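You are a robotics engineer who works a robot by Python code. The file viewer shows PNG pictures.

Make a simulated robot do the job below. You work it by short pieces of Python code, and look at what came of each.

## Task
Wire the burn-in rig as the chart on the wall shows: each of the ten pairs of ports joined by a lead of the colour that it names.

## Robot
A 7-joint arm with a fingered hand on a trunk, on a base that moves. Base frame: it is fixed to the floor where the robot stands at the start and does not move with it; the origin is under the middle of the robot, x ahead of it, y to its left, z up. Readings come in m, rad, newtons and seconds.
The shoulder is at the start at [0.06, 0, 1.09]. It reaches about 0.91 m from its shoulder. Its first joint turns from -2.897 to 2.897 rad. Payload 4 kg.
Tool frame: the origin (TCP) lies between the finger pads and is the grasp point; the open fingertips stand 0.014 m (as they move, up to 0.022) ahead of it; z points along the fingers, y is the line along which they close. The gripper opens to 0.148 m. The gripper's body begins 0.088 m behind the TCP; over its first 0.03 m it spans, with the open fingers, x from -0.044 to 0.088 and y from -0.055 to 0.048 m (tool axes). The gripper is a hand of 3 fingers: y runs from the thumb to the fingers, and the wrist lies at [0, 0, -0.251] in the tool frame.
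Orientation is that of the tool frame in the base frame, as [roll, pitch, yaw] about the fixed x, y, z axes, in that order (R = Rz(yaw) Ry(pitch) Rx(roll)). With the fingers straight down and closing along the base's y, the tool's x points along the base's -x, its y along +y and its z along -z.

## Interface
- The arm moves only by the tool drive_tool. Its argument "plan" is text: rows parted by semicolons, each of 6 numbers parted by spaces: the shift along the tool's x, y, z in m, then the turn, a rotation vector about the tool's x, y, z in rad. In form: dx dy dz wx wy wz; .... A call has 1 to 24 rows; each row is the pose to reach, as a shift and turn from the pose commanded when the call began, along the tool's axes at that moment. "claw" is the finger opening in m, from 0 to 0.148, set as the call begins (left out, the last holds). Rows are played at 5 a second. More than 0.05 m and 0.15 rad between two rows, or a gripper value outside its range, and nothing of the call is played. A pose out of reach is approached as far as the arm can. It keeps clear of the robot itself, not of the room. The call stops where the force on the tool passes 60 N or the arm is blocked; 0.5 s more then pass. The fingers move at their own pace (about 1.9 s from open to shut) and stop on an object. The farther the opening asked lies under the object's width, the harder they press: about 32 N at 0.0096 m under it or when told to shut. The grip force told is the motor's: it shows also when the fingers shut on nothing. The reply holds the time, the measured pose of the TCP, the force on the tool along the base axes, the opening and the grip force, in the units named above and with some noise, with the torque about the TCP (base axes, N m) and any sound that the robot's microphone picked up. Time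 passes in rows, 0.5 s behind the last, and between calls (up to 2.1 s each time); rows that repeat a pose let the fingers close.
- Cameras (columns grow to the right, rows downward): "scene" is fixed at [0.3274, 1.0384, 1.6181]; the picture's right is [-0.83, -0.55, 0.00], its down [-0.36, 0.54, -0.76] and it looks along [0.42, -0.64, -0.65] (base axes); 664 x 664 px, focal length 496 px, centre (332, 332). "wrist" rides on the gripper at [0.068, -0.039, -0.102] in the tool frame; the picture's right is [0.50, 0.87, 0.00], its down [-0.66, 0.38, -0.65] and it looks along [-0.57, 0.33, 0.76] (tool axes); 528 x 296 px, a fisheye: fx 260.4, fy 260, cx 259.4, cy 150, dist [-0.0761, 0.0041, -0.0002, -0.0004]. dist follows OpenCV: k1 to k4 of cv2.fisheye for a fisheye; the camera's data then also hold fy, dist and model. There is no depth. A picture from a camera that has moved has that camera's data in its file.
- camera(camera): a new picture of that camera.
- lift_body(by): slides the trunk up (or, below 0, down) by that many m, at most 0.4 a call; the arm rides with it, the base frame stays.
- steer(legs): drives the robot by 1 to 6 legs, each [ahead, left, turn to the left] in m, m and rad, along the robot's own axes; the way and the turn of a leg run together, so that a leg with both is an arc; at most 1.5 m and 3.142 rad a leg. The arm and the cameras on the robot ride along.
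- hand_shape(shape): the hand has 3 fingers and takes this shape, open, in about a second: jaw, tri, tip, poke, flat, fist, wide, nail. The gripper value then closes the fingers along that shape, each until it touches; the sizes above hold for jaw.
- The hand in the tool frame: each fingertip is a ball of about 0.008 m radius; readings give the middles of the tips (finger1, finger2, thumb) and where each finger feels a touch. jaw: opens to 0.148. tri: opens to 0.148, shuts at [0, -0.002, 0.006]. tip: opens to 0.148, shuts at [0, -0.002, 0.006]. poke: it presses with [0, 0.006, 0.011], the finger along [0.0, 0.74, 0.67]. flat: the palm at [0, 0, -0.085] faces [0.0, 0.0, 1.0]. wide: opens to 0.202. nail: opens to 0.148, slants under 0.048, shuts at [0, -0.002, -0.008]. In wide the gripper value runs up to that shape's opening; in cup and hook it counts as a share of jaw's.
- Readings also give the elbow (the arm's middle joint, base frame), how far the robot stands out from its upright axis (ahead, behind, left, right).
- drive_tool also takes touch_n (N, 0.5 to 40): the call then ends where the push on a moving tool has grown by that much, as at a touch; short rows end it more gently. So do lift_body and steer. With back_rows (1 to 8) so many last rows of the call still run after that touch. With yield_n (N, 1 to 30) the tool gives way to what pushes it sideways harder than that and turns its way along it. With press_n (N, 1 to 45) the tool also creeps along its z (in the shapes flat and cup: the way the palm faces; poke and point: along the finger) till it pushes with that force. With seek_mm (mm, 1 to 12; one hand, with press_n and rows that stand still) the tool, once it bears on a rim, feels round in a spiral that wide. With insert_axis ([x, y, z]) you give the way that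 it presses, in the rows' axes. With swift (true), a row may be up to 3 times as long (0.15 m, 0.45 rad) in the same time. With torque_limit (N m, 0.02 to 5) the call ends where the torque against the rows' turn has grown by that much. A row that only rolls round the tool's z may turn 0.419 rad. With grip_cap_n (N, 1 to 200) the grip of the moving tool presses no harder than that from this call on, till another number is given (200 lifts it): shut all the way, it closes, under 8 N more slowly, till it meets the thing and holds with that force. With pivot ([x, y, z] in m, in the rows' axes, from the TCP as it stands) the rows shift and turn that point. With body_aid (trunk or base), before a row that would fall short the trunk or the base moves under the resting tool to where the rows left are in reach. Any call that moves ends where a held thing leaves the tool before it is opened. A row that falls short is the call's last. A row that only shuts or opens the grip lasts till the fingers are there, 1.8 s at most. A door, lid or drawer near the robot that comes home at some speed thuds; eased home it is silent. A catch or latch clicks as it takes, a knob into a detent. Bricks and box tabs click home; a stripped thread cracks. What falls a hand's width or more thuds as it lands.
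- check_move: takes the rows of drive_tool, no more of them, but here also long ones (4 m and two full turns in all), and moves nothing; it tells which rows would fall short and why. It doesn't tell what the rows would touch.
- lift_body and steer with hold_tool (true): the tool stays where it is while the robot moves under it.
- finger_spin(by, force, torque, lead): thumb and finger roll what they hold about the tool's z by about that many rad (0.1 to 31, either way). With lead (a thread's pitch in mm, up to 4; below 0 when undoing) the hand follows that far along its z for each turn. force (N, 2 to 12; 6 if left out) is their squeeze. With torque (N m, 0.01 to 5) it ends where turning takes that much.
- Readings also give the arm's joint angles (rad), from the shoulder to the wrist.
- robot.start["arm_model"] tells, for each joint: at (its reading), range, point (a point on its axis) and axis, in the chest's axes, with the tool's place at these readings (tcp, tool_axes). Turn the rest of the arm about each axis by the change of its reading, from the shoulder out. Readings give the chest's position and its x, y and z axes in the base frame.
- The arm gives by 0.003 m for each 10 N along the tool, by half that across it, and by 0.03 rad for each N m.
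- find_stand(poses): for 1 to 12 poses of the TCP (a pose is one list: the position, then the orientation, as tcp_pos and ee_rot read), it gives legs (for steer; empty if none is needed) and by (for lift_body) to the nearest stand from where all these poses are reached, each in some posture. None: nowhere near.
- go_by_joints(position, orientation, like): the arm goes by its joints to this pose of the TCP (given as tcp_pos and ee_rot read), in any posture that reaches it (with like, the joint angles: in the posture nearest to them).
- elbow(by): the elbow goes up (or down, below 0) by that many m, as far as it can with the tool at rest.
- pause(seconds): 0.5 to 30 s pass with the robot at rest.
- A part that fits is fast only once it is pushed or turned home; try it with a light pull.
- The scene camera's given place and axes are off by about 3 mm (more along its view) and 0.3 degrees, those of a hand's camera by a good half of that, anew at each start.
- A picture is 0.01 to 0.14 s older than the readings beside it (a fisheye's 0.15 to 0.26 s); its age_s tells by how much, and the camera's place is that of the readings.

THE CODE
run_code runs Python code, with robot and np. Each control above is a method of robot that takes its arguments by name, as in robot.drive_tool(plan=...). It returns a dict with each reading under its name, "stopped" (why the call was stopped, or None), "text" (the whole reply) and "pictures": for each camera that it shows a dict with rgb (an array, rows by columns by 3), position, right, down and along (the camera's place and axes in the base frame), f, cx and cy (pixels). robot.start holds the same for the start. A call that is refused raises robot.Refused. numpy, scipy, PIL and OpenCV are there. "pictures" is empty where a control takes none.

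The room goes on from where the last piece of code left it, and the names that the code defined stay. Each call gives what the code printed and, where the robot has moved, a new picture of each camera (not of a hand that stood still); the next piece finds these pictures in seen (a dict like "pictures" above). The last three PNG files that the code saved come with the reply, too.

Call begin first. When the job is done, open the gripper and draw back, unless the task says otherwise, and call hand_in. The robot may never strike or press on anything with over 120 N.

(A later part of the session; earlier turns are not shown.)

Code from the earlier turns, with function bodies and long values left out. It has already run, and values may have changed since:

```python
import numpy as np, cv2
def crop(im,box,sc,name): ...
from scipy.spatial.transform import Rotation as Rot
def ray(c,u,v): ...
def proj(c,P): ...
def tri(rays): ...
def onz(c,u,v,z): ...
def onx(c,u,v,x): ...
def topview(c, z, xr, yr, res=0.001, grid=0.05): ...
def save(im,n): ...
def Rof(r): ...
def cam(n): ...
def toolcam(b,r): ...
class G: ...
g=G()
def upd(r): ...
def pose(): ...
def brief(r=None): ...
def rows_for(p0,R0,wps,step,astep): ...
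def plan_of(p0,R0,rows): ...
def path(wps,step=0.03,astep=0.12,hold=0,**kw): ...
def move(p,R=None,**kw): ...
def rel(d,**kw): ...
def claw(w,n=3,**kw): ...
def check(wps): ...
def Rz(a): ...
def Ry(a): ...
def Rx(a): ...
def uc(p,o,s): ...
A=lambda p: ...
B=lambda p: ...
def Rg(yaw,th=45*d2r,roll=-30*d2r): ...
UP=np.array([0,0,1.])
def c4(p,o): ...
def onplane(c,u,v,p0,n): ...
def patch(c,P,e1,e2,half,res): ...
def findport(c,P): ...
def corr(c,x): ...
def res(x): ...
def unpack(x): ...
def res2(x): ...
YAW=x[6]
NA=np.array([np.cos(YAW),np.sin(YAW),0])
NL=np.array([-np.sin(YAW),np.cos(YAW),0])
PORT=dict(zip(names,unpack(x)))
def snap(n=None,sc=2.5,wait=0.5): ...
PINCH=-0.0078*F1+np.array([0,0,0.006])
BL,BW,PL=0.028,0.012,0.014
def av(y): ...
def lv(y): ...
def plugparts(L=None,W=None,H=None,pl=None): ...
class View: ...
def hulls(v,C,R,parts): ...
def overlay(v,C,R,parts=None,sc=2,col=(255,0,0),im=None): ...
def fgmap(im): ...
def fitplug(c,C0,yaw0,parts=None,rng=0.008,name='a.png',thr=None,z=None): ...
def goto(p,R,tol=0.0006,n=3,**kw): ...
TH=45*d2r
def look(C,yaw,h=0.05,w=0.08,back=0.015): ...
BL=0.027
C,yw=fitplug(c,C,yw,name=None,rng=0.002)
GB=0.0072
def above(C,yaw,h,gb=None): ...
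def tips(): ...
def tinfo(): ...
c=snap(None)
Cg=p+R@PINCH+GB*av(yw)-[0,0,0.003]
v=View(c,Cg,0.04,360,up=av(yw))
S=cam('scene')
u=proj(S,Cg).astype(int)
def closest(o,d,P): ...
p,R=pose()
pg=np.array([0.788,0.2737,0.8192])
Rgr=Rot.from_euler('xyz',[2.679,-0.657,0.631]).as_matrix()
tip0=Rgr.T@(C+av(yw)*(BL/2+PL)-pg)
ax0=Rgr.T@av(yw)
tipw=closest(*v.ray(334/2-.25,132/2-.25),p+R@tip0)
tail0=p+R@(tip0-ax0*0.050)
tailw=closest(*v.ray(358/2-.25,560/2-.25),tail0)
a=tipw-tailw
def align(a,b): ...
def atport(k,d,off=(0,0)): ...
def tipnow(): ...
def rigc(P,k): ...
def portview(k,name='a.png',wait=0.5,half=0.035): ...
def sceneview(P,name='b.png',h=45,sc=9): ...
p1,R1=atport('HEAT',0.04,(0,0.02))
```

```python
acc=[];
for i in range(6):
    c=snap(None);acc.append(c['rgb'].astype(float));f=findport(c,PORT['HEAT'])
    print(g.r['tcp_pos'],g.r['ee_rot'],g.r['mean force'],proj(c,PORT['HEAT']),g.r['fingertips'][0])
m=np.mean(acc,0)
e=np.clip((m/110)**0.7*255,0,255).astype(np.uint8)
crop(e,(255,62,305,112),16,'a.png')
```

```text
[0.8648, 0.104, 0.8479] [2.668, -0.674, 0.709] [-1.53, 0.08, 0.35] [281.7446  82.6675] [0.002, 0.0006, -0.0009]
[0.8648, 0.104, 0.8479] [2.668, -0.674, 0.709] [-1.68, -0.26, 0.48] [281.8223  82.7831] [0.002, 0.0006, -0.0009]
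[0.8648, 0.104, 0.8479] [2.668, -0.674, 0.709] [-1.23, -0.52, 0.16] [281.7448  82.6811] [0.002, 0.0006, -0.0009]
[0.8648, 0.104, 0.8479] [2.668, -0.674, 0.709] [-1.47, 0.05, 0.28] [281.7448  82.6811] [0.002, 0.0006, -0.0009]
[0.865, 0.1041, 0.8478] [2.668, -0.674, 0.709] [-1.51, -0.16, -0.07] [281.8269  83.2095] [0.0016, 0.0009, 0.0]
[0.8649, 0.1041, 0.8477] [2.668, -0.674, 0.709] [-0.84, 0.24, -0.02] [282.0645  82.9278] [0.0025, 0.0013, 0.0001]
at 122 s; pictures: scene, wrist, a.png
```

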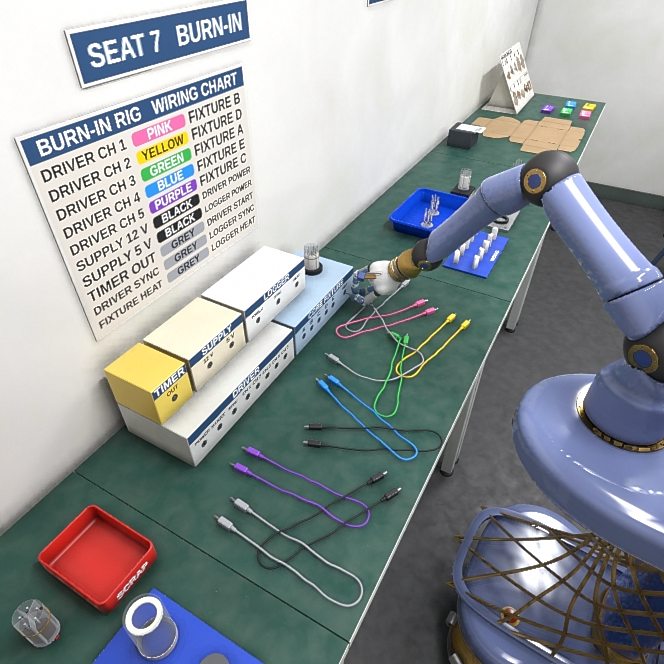

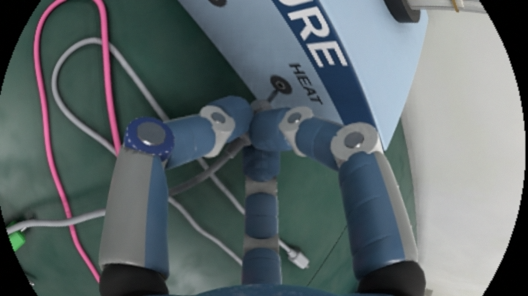

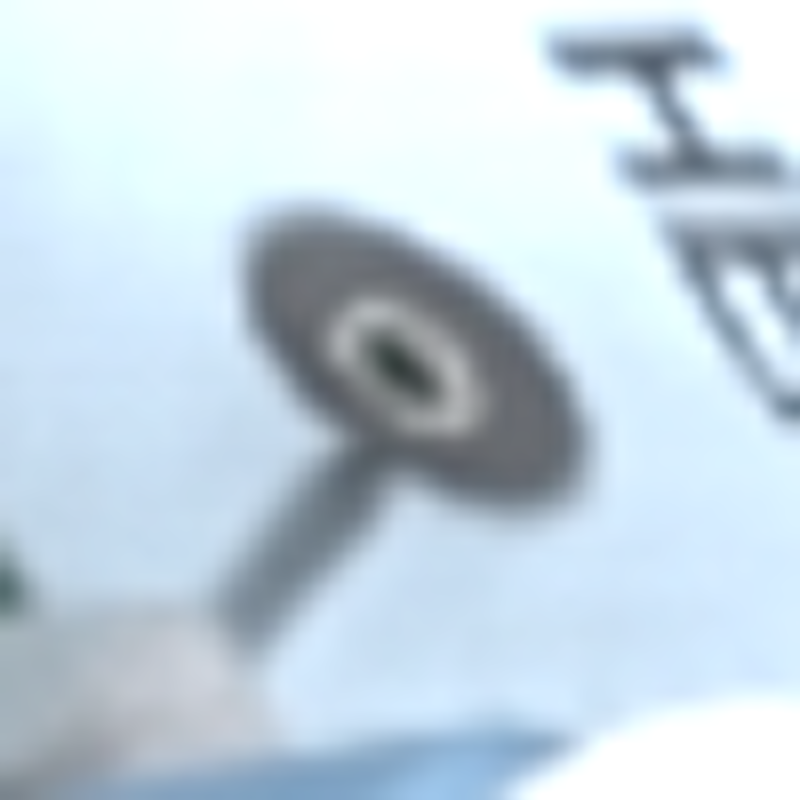

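```python
sceneview(PORT['HEAT'],'c.png',h=25,sc=16)
move(*atport('HEAT',0.008),step=0.003);goto(*atport('HEAT',0.006,(-0.013,0)),step=0.005)
o1=portview('HEAT',None)
r=move(*atport('HEAT',-0.004,(-0.013,0)),step=0.0005,touch_n=2);brief()
o2=portview('HEAT',None);brief()
save(np.hstack([o1[:,:720],o2[:,:720]]),'a.png')
sceneview(PORT['HEAT'],'b.png',h=25,sc=16)
```

```text
tip in port frame (a,l,z) mm [ -6.7176 -13.5379  -0.2446] F [-0.28 -0.14 -0.12]
STOPPED stopped in row 13: the force on the tool changed by as much as was asked; the commanded pose now lies on the row's line, as far along as the tool got
t 130.3 p [0.8661, 0.0926, 0.8465] rot [2.667, -0.668, 0.708] F [-1.5, 0.0, 0.4] w 0.0145 gf 15.5 stop stopped in row 13: the force on the tool changed by as much as was asked; the commanded pose now lies on the row's line, as far along as the tool got
   > touch: [[-0.0045, 0.0015, 0.0072], [-0.0075, 0.0024, 0.0043], [-0.0026, -0.0092, 0.0048]]
   > stopped in row 13: the force on the tool changed by as much as was asked; the commanded pose now lies on the row's line, as far along as the tool got
tip in port frame (a,l,z) mm [ -1.6185 -12.4788  -0.3446] F [-1.35 -0.15  0.12]
t 130.8 p [0.8661, 0.0926, 0.8464] rot [2.667, -0.668, 0.708] F [-1.35, -0.15, 0.12] w 0.0145 gf 14.8 stop None
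   > touch: [[-0.0042, 0.002, 0.006], [-0.0082, 0.0018, 0.005], [-0.0027, -0.0094, 0.0047]]
at 131 s; pictures: scene, wrist, c.png, a.png, b.png
```

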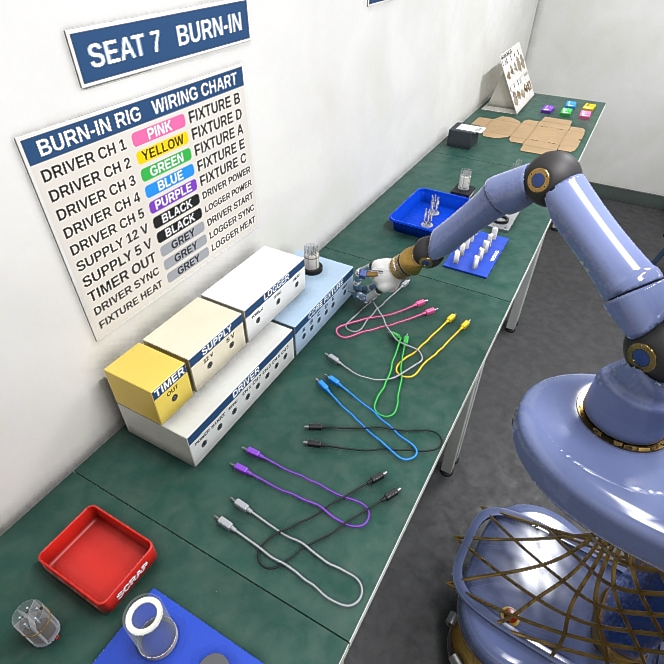

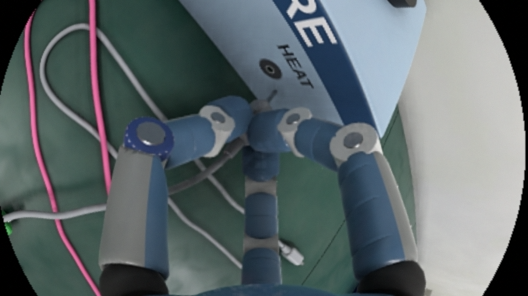

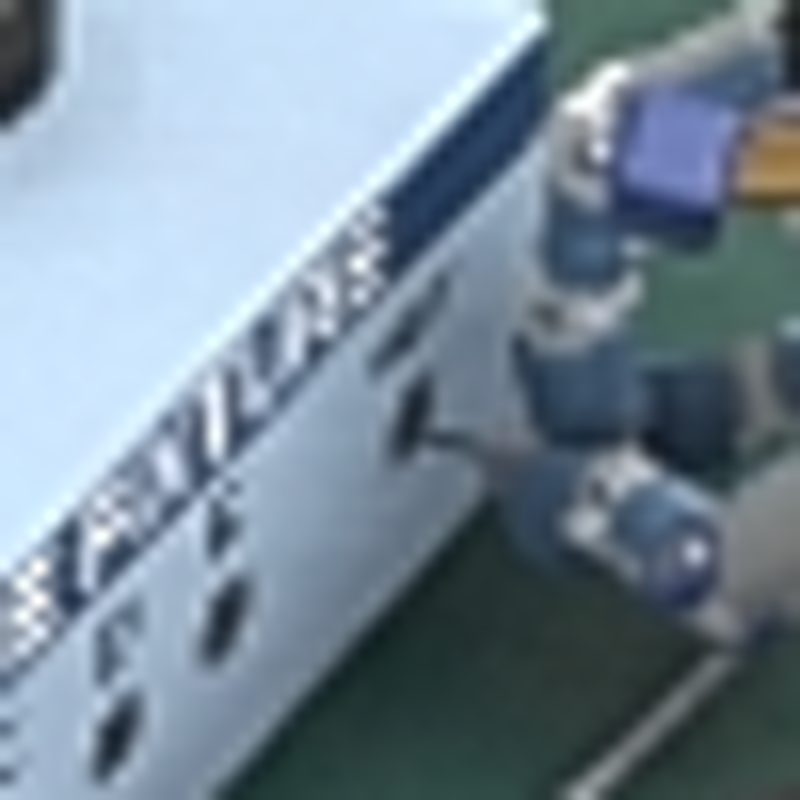

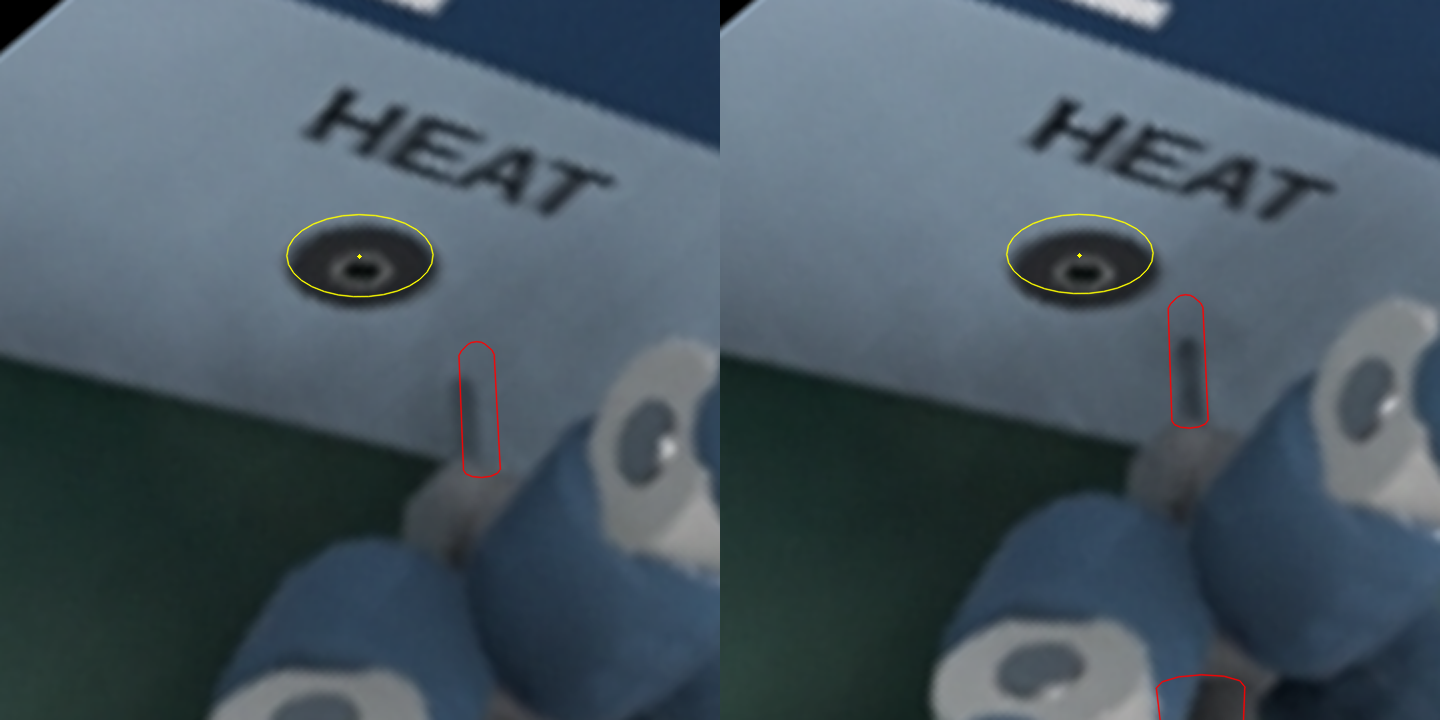

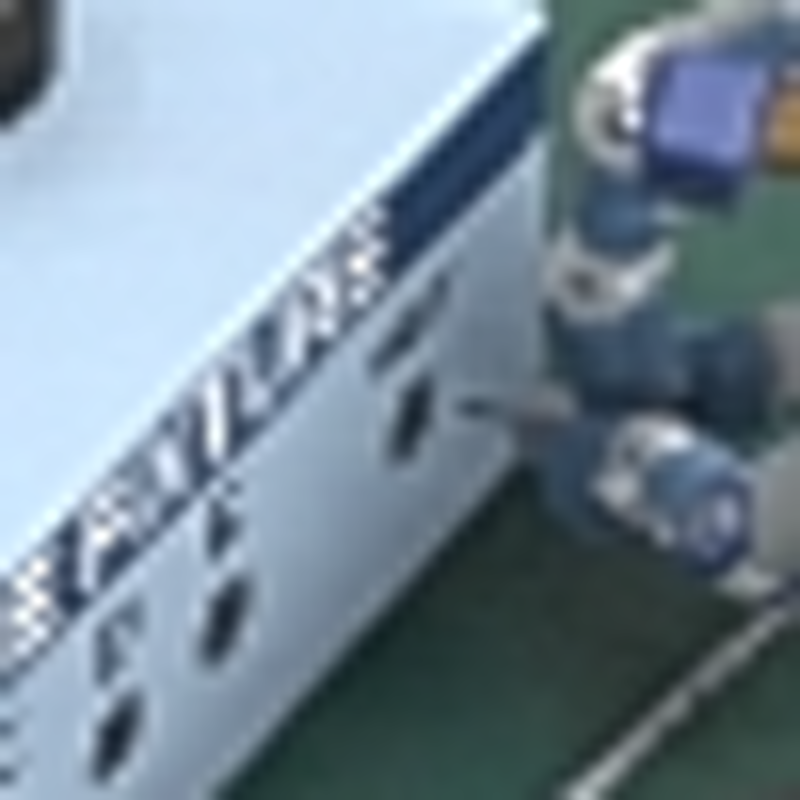

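```python
S=cam('scene');u=proj(S,PORT['HEAT']).astype(int);o=(u[0]-25,u[1]-25)
ph=np.array(uc((412,418),o,16));pt=np.array(uc((455,405),o,16));print(ph,proj(S,PORT['HEAT']))
rs=ray(S,*(pt-ph+proj(S,PORT['HEAT'])))
v=g.v;hp=v.p(PORT['HEAT'])
for ty in(338,324):
    rw=v.ray(*(hp+np.array([1187-1083,ty-273])/2))
    P,e=tri([rs,rw]);print(rigc(P,'HEAT'),e,rigc(rw[0]+rw[1]*((PORT['HEAT']-rw[0])@NA)/(rw[1]@NA),'HEAT'))
print(rs[1]@NA,rs[1]@NL,rs[1][2],rw[1]@NA,rw[1]@NL,rw[1][2])
print(g.r['text'])
# frontal rectification of the face
im,X,ok=patch(g.c,PORT['HEAT'],-NL,-UP,0.05,0.0002);save(im,'a.png')
crop(np.clip((g.c['rgb']/140.)**1.3*255,0,255).astype(np.uint8),(225,50,315,160),10,'b.png')
```

```text
[344.2812 291.6562] [344.0636 291.1488]
[  0.691  -16.8544  -8.0283] [0.00024711572229577626, 0.0002471157222961242] [ -0.     -16.0574  -6.5691]
[  0.6782 -15.7581  -6.6635] [0.0009738336018464452, 0.0009738336018465201] [  0.     -14.5331  -3.9811]
0.3704314256330199 -0.724047929804787 -0.5818377387630425 0.5081588651657767 -0.45199818539282605 -0.7331249608047884
time: 130.8
tcp_pos: [0.8661, 0.0926, 0.8464]
ee_rot: [2.667, -0.668, 0.708]
contact_force: [0.0, 0.4, -0.1]
mean force: [-1.35, -0.15, 0.12]
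wrist_torque: [-0.03, 0.03, -0.03]
width: 0.0145
finger_force: 14.8
shape: jaw
fingertips: [[0.0011, 0.0011, -0.0008], [-0.0102, 0.0059, 0.0036], [-0.0003, -0.0133, 0.0052]]
touch: [[-0.0042, 0.002, 0.006], [-0.0082, 0.0018, 0.005], [-0.0027, -0.0094, 0.0047]]
joint angles: [0.527, 0.939, 0.258, 1.604, -0.78, -0.166, 1.401]
elbow: [0.467, 0.1184, 1.2612]
trunk travel left (down, up): [-0.525, 0.065]
robot x, y, heading: [0.1475, 0.2574, 0.012]
stands out: [0.733, 0.336, 0.342, 0.292]
chest position: [0.1491, 0.2556, 1.0884]
chest axes: [[1.0, 0.0087, 0.0], [-0.0087, 1.0, 0.0], [0.0, 0.0, 1.0]]
at 131 s; pictures: a.png, b.png
```

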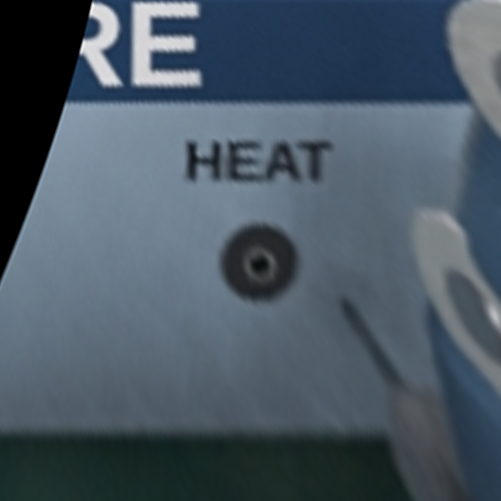

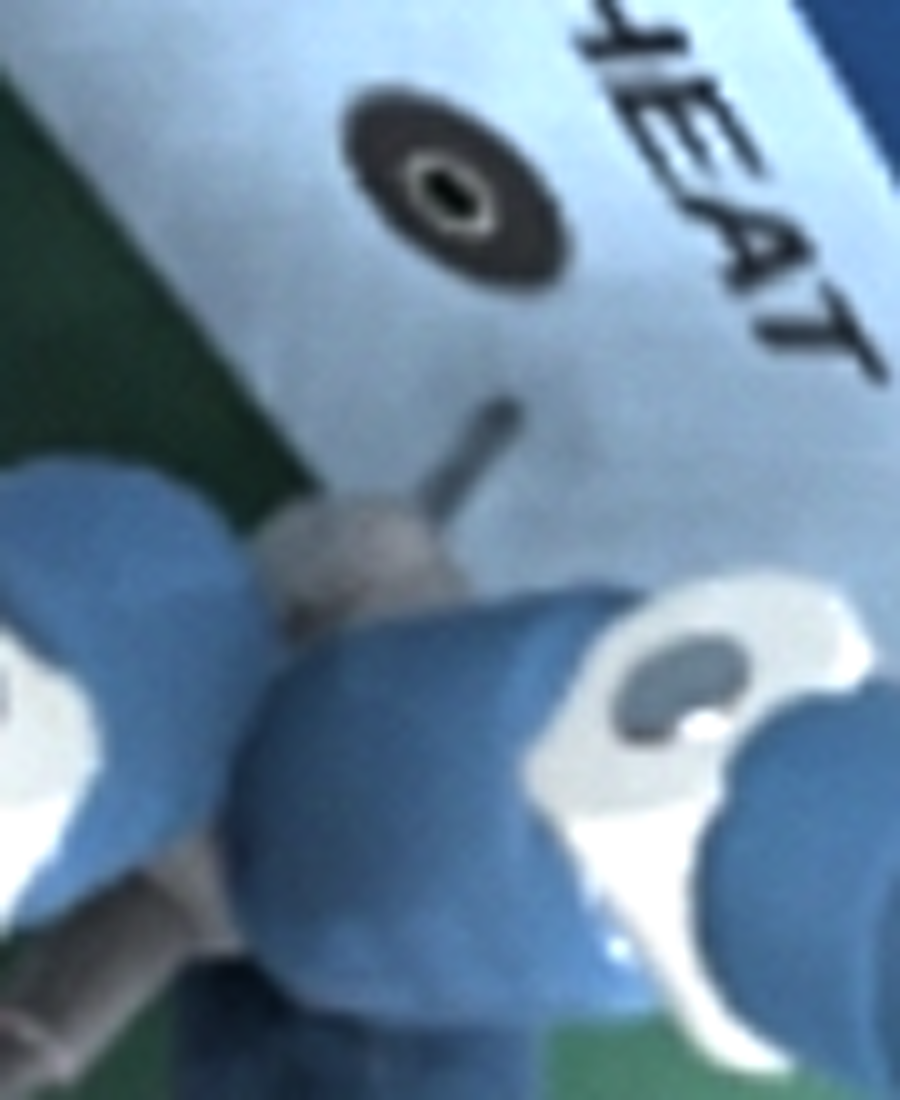

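```python
p,R=pose()
t_old=tipnow();t_new=PORT['HEAT']-0.0161*NL-0.0066*UP
t_cam=onplane(g.c,*uc((510,402),(225,50),10),PORT['HEAT']-0.001*NA,NA);print(rigc(t_cam,'HEAT'),rigc(t_old,'HEAT'))
piv=t_old-0.034*(R@g.ax);a=t_cam-piv;g.ax=R.T@a/np.linalg.norm(a);print(a,np.linalg.norm(a))
g.tip=R.T@(t_new-p)
rel(-0.008*NA,step=0.003)
goto(*atport('HEAT',0.010),step=0.005);move(*atport('HEAT',0.004),step=0.002)
o1=portview('HEAT',None,half=0.025)
r=move(*atport('HEAT',-0.007),step=0.0005,touch_n=1.5);brief()
o2=portview('HEAT',None,half=0.025);tinfo()
save(np.hstack([o1[:560,100:620],o2[:560,100:620],o2[:560,820:1340]]),'a.png')
```

```text
[ -1.     -17.5856  -8.7615] [ -1.6185 -12.4788  -0.3446]
[ 0.0349 -0.0026 -0.0085] 0.0360134460668251
tip in port frame (a,l,z) mm [-5.303   2.1212  0.33  ] F [0.17 0.01 0.14]
STOPPED stopped in row 13: the force on the tool changed by as much as was asked; the commanded pose now lies on the row's line, as far along as the tool got
t 141.3 p [0.8629, 0.1037, 0.844] rot [2.422, -0.832, 1.023] F [0.1, 0.3, -0.6] w 0.0138 gf 13.9 stop stopped in row 13: the force on the tool changed by as much as was asked; the commanded pose now lies on the row's line, as far along as the tool got
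   > touch: [[-0.0029, 0.0004, 0.0055], [-0.0069, 0.002, 0.005], [-0.002, -0.0089, 0.0059]]
   > stopped in row 13: the force on the tool changed by as much as was asked; the commanded pose now lies on the row's line, as far along as the tool got
tip in port frame (a,l,z) mm [1.0984 0.857  0.1043] F [-0.42  0.26 -0.01]
tips r [0.0012 0.012  0.0146] world [[0.8627, 0.1047, 0.845], [0.8655, 0.0935, 0.8368], [0.8619, 0.1164, 0.8347]]
touch [[-0.0045, 0.001, 0.0066], [-0.0072, 0.0023, 0.0052], [-0.0025, -0.0092, 0.0046]]
at 142 s; pictures: scene, wrist, a.png
```

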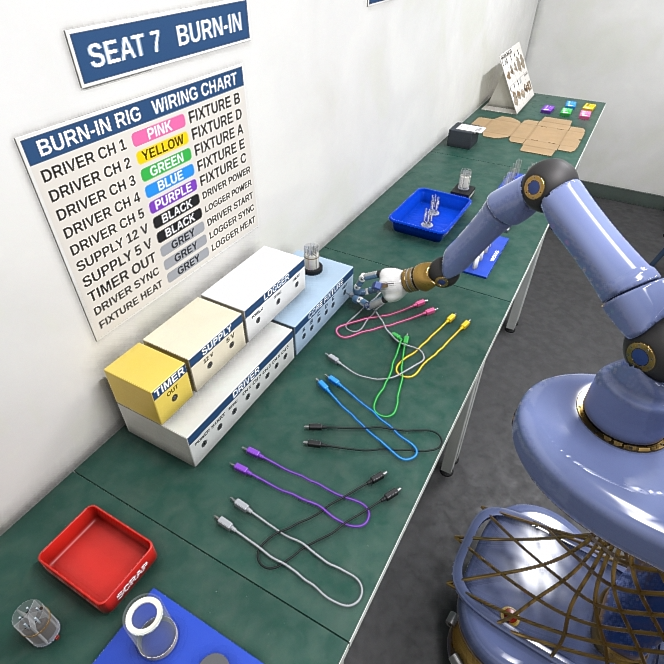

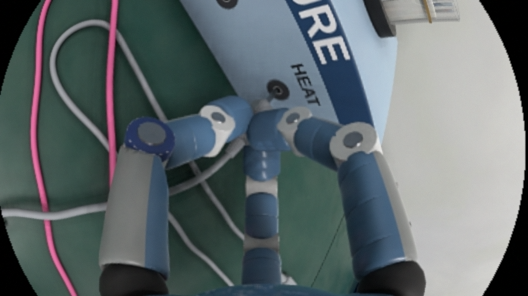

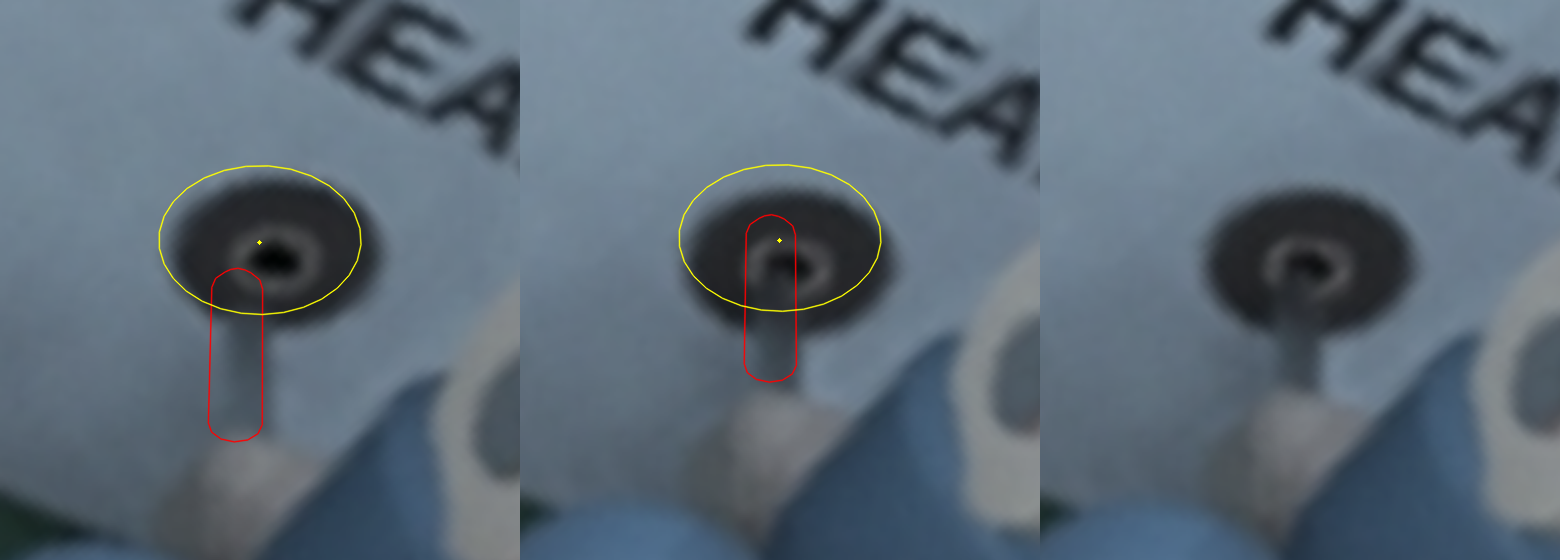

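```python
def step(da,dl=0,dz=0,n=None,**kw):
    # relative move in rig axes, from the commanded pose
    p,R=pose();d=da*NA+dl*NL+dz*UP;n=n or max(1,int(np.ceil(np.linalg.norm(d)/0.0005)));n=min(n,24)
    return upd(robot.drive_tool(plan=plan_of(p,R,[(p+d*i/n,R) for i in range(1,n+1)]),**kw))
step(0,0,0.001)
o1=portview('HEAT',None,half=0.025)
r=step(0.006,touch_n=3);brief()
o2=portview('HEAT',None,half=0.025);tinfo()
save(np.hstack([o1[:560,820:1340],o2[:560,100:620],o2[:560,820:1340]]),'a.png')
```

```text
tip in port frame (a,l,z) mm [ 0.0244 -1.4703  1.3043] F [-0.54  0.06 -0.27]
t 145.7 p [0.8663, 0.1031, 0.8453] rot [2.424, -0.831, 1.024] F [-1.1, -0.8, 0.0] w 0.0139 gf 14.5 stop stopped in row 10: the force on the tool changed by as much as was asked; the commanded pose now lies on the row's line, as far along as the tool got
   > touch: [[-0.0041, 0.0019, 0.0075], [-0.007, 0.0023, 0.0047], [-0.0021, -0.0086, 0.0051]]
   > stopped in row 10: the force on the tool changed by as much as was asked; the commanded pose now lies on the row's line, as far along as the tool got
tip in port frame (a,l,z) mm [ 1.91   -0.9363  0.6917] F [-0.96 -0.01  0.22]
tips r [0.001  0.011  0.0135] world [[0.8635, 0.1027, 0.8455], [0.8655, 0.093, 0.8375], [0.8631, 0.1141, 0.8362]]
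touch [None, [-0.0079, 0.002, 0.0045], [-0.0022, -0.0087, 0.0058]]
at 146 s; pictures: scene, wrist, a.png
```

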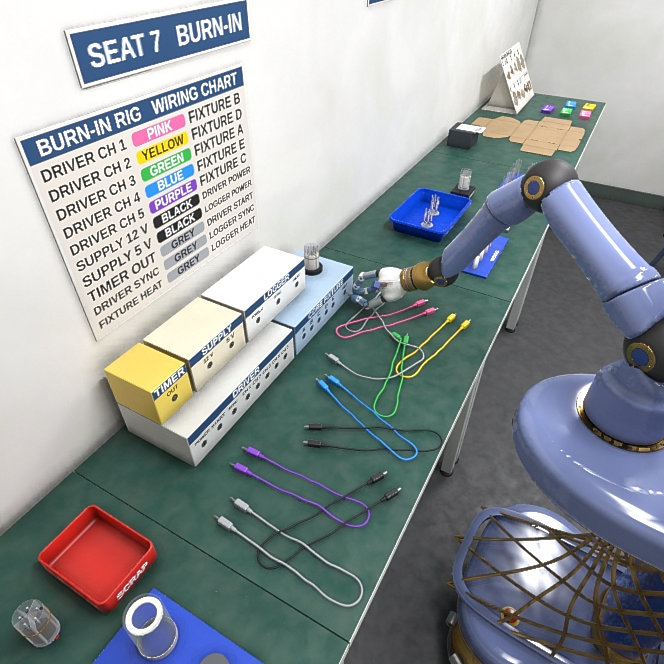

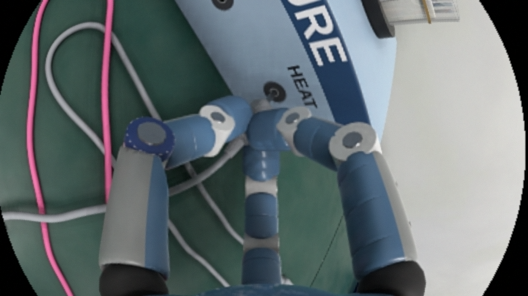

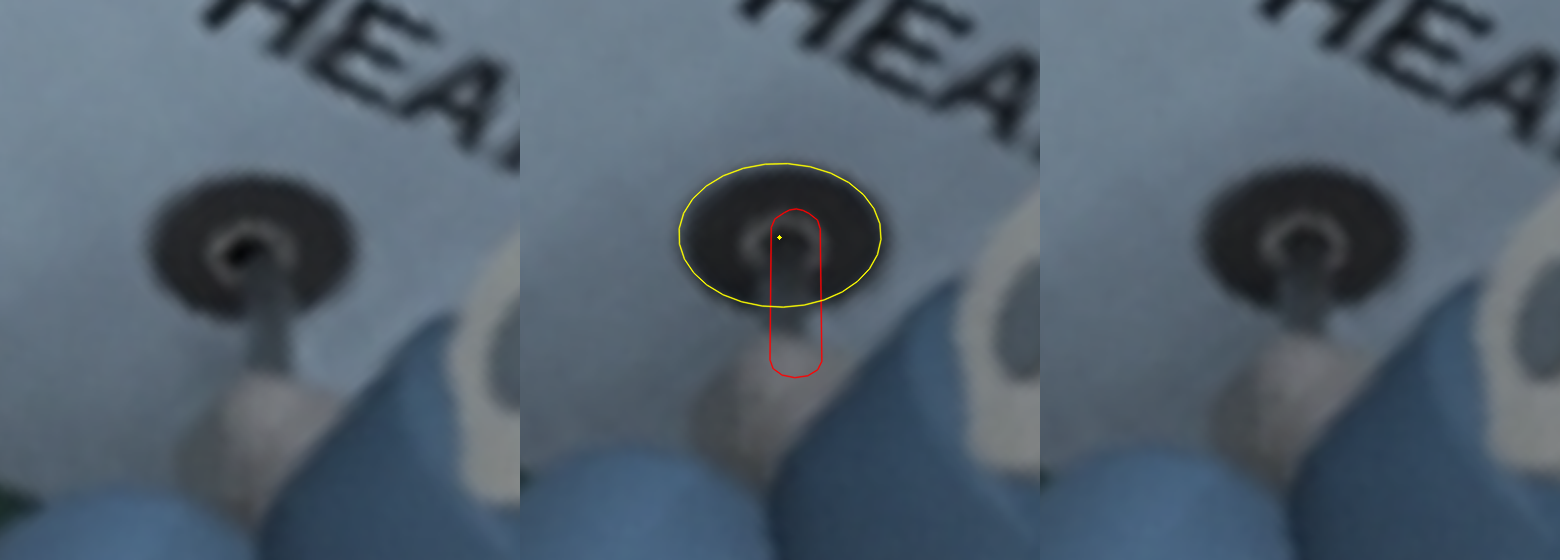

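```python
r=step(0.006,touch_n=8);brief()
o1=portview('HEAT',None,half=0.025);tinfo()
r=step(0.006,touch_n=8);brief()
o2=portview('HEAT',None,half=0.025);tinfo()
save(np.hstack([o1[:,820:1440],o2[:,820:1440]]),'a.png')
```

```text
t 149.2 p [0.8672, 0.1039, 0.8446] rot [2.426, -0.829, 1.019] F [-3.6, 0.5, 1.5] w 0.0144 gf 14.9 stop stopped in row 12: the force on the tool changed by as much as was asked; the commanded pose now lies on the row's line, as far along as the tool got
   > touch: [[-0.004, 0.0007, 0.0062], [-0.0078, 0.0006, 0.0047], [-0.0018, -0.009, 0.0054]]
   > stopped in row 12: the force on the tool changed by as much as was asked; the commanded pose now lies on the row's line, as far along as the tool got
tip in port frame (a,l,z) mm [5.3822 0.4922 0.8119] F [-2.68  0.28  0.9 ]
tips r [0.001  0.011  0.0135] world [[0.8669, 0.1044, 0.8458], [0.8689, 0.0947, 0.8378], [0.8665, 0.1158, 0.8365]]
touch [[-0.0045, 0.0007, 0.0057], [-0.0081, 0.0013, 0.0046], [-0.0021, -0.0101, 0.0049]]
t 152.3 p [0.8666, 0.1017, 0.8449] rot [2.428, -0.829, 1.018] F [-4.7, 1.1, 1.7] w 0.0146 gf 16.0 stop stopped in row 10: the force on the tool changed by as much as was asked; the commanded pose now lies on the row's line, as far along as the tool got
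   > touch: [[-0.0039, 0.0012, 0.0058], [-0.0071, 0.0008, 0.0039], [-0.0019, -0.0091, 0.005]]
   > stopped in row 10: the force on the tool changed by as much as was asked; the commanded pose now lies on the row's line, as far along as the tool got
tip in port frame (a,l,z) mm [ 4.4953 -1.823   1.0707] F [-4.09  0.53  1.31]
tips r [0.0007 0.011  0.0135] world [[0.8656, 0.1019, 0.8459], [0.8682, 0.0923, 0.838], [0.8657, 0.1134, 0.8368]]
touch [[-0.0041, 0.0, 0.006], [-0.008, 0.0008, 0.0037], [-0.0014, -0.009, 0.0047]]
at 153 s; pictures: scene, wrist, a.png
```

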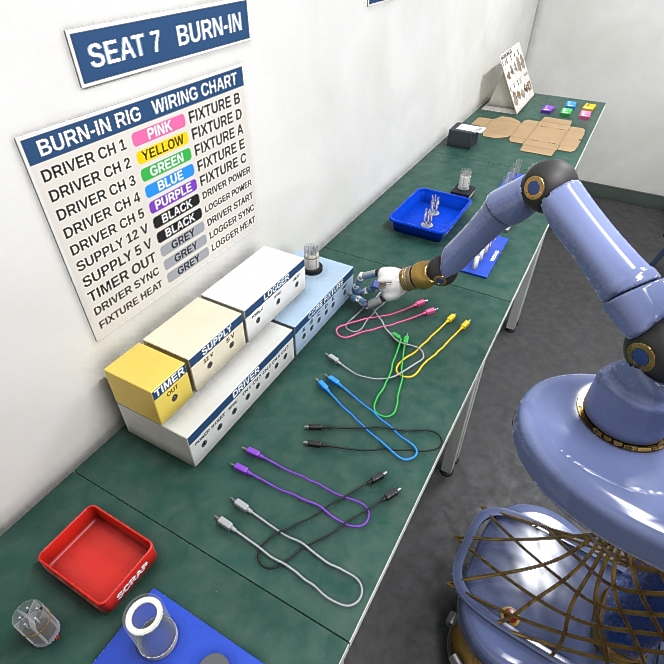

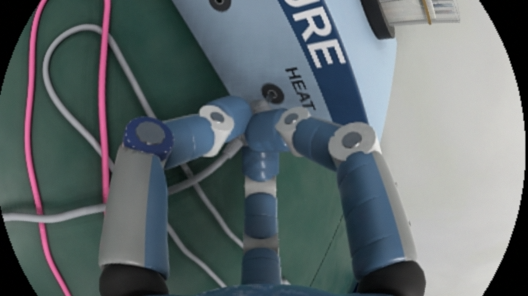

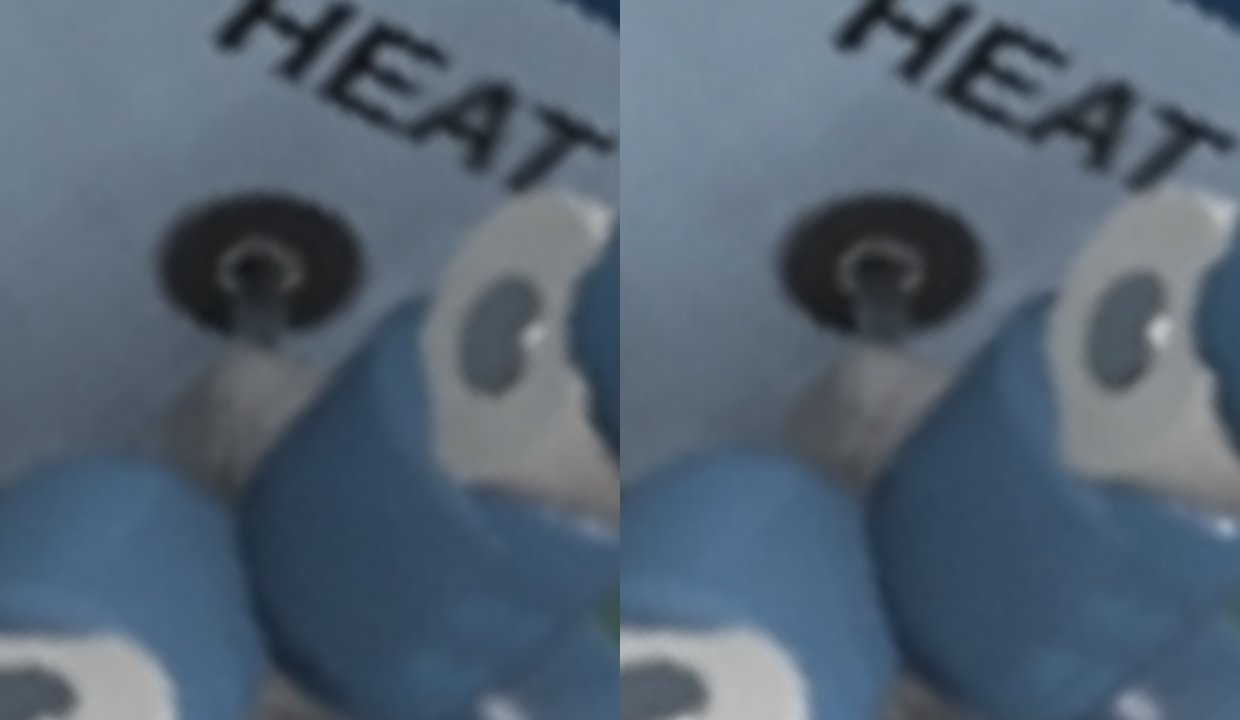

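```python
step(-0.001);claw(0.005,5);brief();tinfo()
o1=portview('HEAT',None,half=0.03)
r=step(0.010,touch_n=15);brief()
o2=portview('HEAT',None,half=0.03);tinfo()
save(np.hstack([o1[:,820:1440],o2[:,820:1440]]),'a.png')
```

```text
t 155.2 p [0.8668, 0.1029, 0.8453] rot [2.427, -0.831, 1.02] F [-1.55, 0.29, 1.16] w 0.0144 gf 21.7 stop None
   > touch: [[-0.0036, -0.0025, 0.0054], [-0.0073, 0.0031, 0.0052], [-0.0022, -0.0083, 0.0041]]
tips r [0.0014 0.0121 0.013 ] world [[0.8643, 0.1031, 0.8452], [0.8691, 0.092, 0.8396], [0.8655, 0.1141, 0.8376]]
touch [[-0.0036, -0.0025, 0.0054], [-0.0073, 0.0031, 0.0052], [-0.0022, -0.0083, 0.0041]]
tip in port frame (a,l,z) mm [ 4.9108 -0.3865  1.4427] F [-1.39 -0.26  0.82]
t 160.4 p [0.8758, 0.1074, 0.8469] rot [2.429, -0.829, 1.026] F [-0.2, 0.4, -0.1] w 0.0 gf 13.4 stop stopped in row 20: the held thing left the tool; the commanded pose is now the measured one
   > stopped in row 20: the held thing left the tool; the commanded pose is now the measured one
tip in port frame (a,l,z) mm [14.2927  4.02    2.6502] F [-0.63 -0.04  0.46]
tips r [0.0012 0.0123 0.0128] world [[0.8781, 0.1074, 0.8465], [0.883, 0.0965, 0.8416], [0.8771, 0.1189, 0.837]]
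touch None
at 161 s; pictures: scene, wrist, a.png
```

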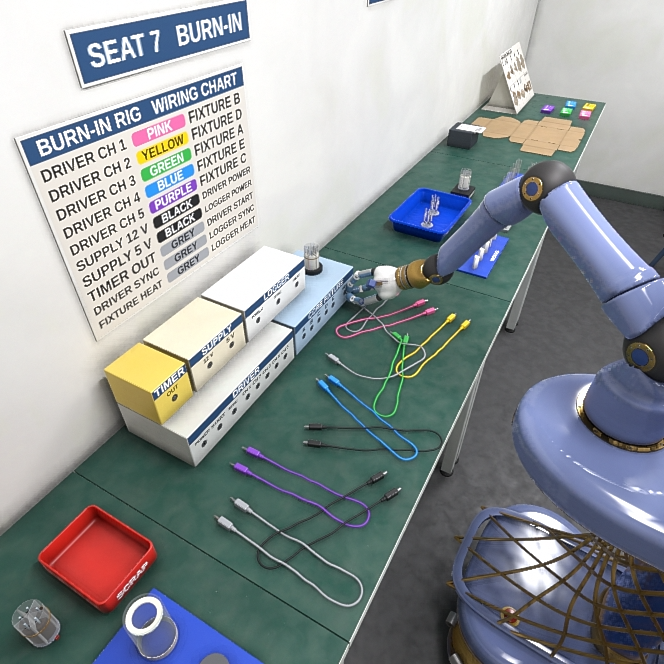

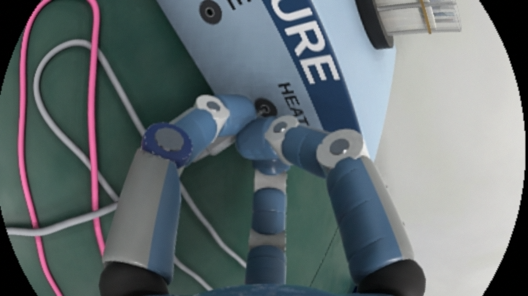

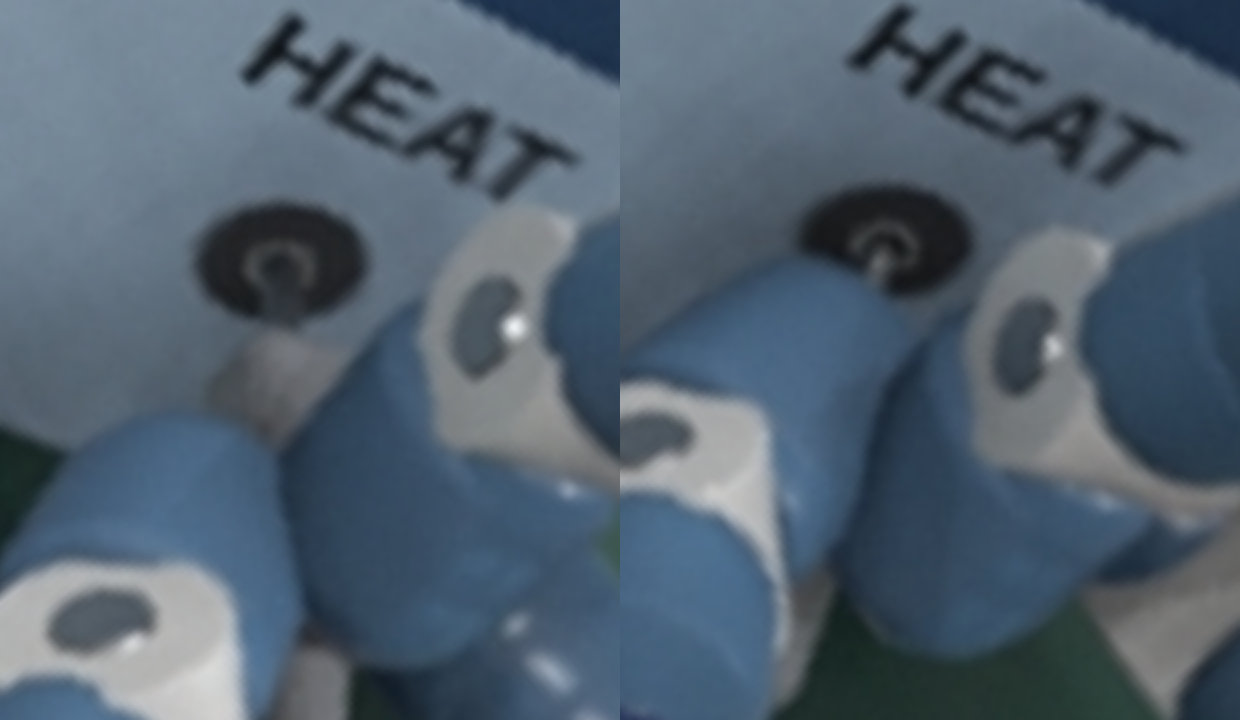

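```python
step(-0.006,0,0.012,n=6);step(-0.012,0,0.012,n=4,claw=0.05)
o1=portview('HEAT',None,half=0.045);brief()
save(o1[:,720:],'a.png')
sceneview(PORT['HEAT'],'b.png',h=30,sc=10)
```

```text
tip in port frame (a,l,z) mm [-1.6699  3.6995 26.9707] F [-0.39 -0.15 -0.15]
t 164.7 p [0.86, 0.1062, 0.8709] rot [2.428, -0.829, 1.027] F [-0.39, -0.15, -0.15] w 0.0486 gf 0.0 stop None
at 165 s; pictures: scene, wrist, a.png, b.png
```

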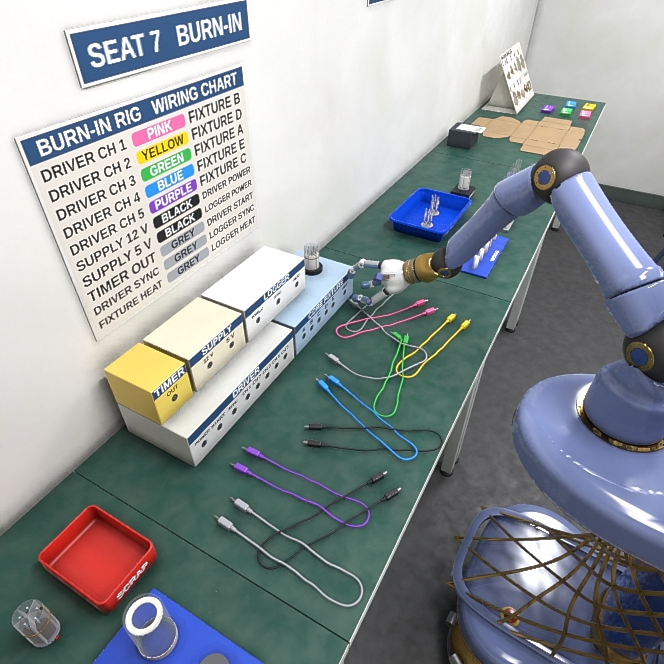

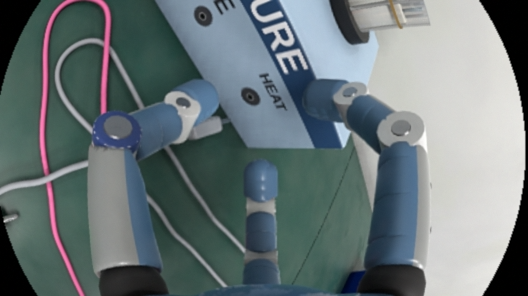

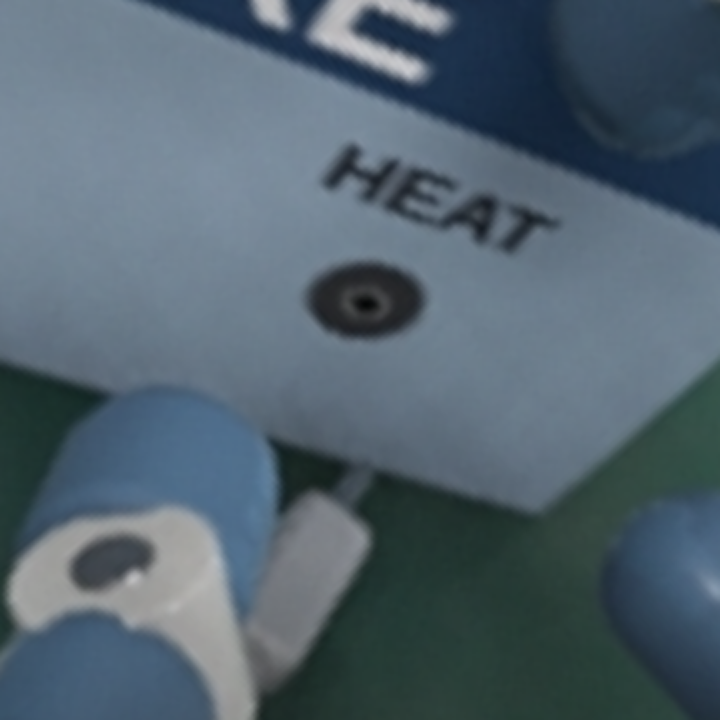

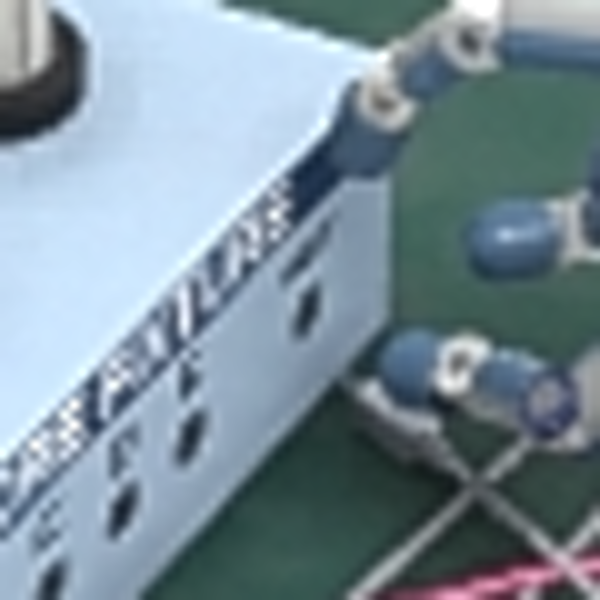

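```python
step(-0.02,0,0.01,n=3)
p0,R0=pose();acc=np.zeros(3)
for i,d in enumerate([(0,0,0),(0,0.002,0),(0,-0.002,0),(0.002,0,0),(-0.002,0,0),(0,0,0.002),(0,0,-0.002),(0,0,0),(0,0,0)]):
    d=np.array(d);acc+=d
    r=upd(robot.drive_tool(plan=plan_of(p0,R0,[(p0+d,R0)]*2)));pa=np.array(r['tcp_pos'])
    c=snap(None);pb,Rb=pose();f=findport(c,PORT['HEAT']) or findport(c,PORT['E'])
    print(acc*1000,'drive',((pa-p0-acc)*1000).round(1),'pause',((pb-p0-acc)*1000).round(1),'cam',((c['position']-R0@np.array([.068,-.039,-.102])-p0-acc)*1000).round(1),'rot',(Rot.from_matrix(R0.T@Rb).as_rotvec()*1000).round(1),'port',None if f is None else (f[0].round(2),(f[0]-proj(c,PORT['HEAT'])).round(2)))
rr=robot.camera(camera='wrist');print(rr.keys())
```

```text
[0. 0. 0.] drive [0.  0.  0.1] pause [0.  0.  0.1] cam [-0.8 -0.3 -1.2] rot [0. 0. 0.] port (array([254.55,  83.04]), array([0.01, 1.11]))
[0. 2. 0.] drive [-0.3 -0.1  0.6] pause [-0.4 -0.2  0.5] cam [-0.6  0.1 -1.3] rot [0. 0. 0.] port (array([256.08,  85.31]), array([0.1 , 0.92]))
[0. 0. 0.] drive [0.9 0.6 1.2] pause [1.  0.7 1.1] cam [-1.2  1.4  0.3] rot [0. 0. 0.] port (array([254.01,  83.22]), array([-0.39, -0.81]))
[2. 0. 0.] drive [ 0.4 -1.1  0.3] pause [ 0.2 -1.   0.5] cam [ 1.3 -0.2 -1.1] rot [0. 0. 0.] port (array([252.03,  84.21]), array([ 0.24, -0.32]))
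[0. 0. 0.] drive [ 0.4 -0.5 -0.3] pause [ 0.5 -0.5 -0.4] cam [ 0.3  0.6 -1.6] rot [0. 0. 0.] port (array([253.54,  82.55]), array([-1.41, -0.79]))
[0. 0. 2.] drive [ 1.8 -0.5 -0.6] pause [ 1.8 -0.5 -0.6] cam [ 0.6 -1.4 -2. ] rot [0. 0. 0.] port (array([252.31,  82.85]), array([0.31, 1.13]))
[0. 0. 0.] drive [ 3.2 -0.6 -1.1] pause [ 3.1 -0.6 -1. ] cam [-0.2 -0.6 -2. ] rot [0. 0. 0.] port (array([254.58,  82.42]), array([-0.22,  0.73]))
[0. 0. 0.] drive [ 3.1 -0.6 -1. ] pause [ 3.1 -0.6 -1. ] cam [-0.2 -0.6 -2. ] rot [0. 0. 0.] port (array([254.56,  82.42]), array([-0.28,  0.73]))
[0. 0. 0.] drive [ 3.1 -0.6 -1. ] pause [ 3.1 -0.6 -1. ] cam [-0.2 -0.6 -2. ] rot [0. 0. 0.] port (array([254.54,  82.4 ]), array([-0.29,  0.71]))
dict_keys(['stopped', 'text', 'taken', 'pictures'])
at 175 s; pictures: scene, wrist
```

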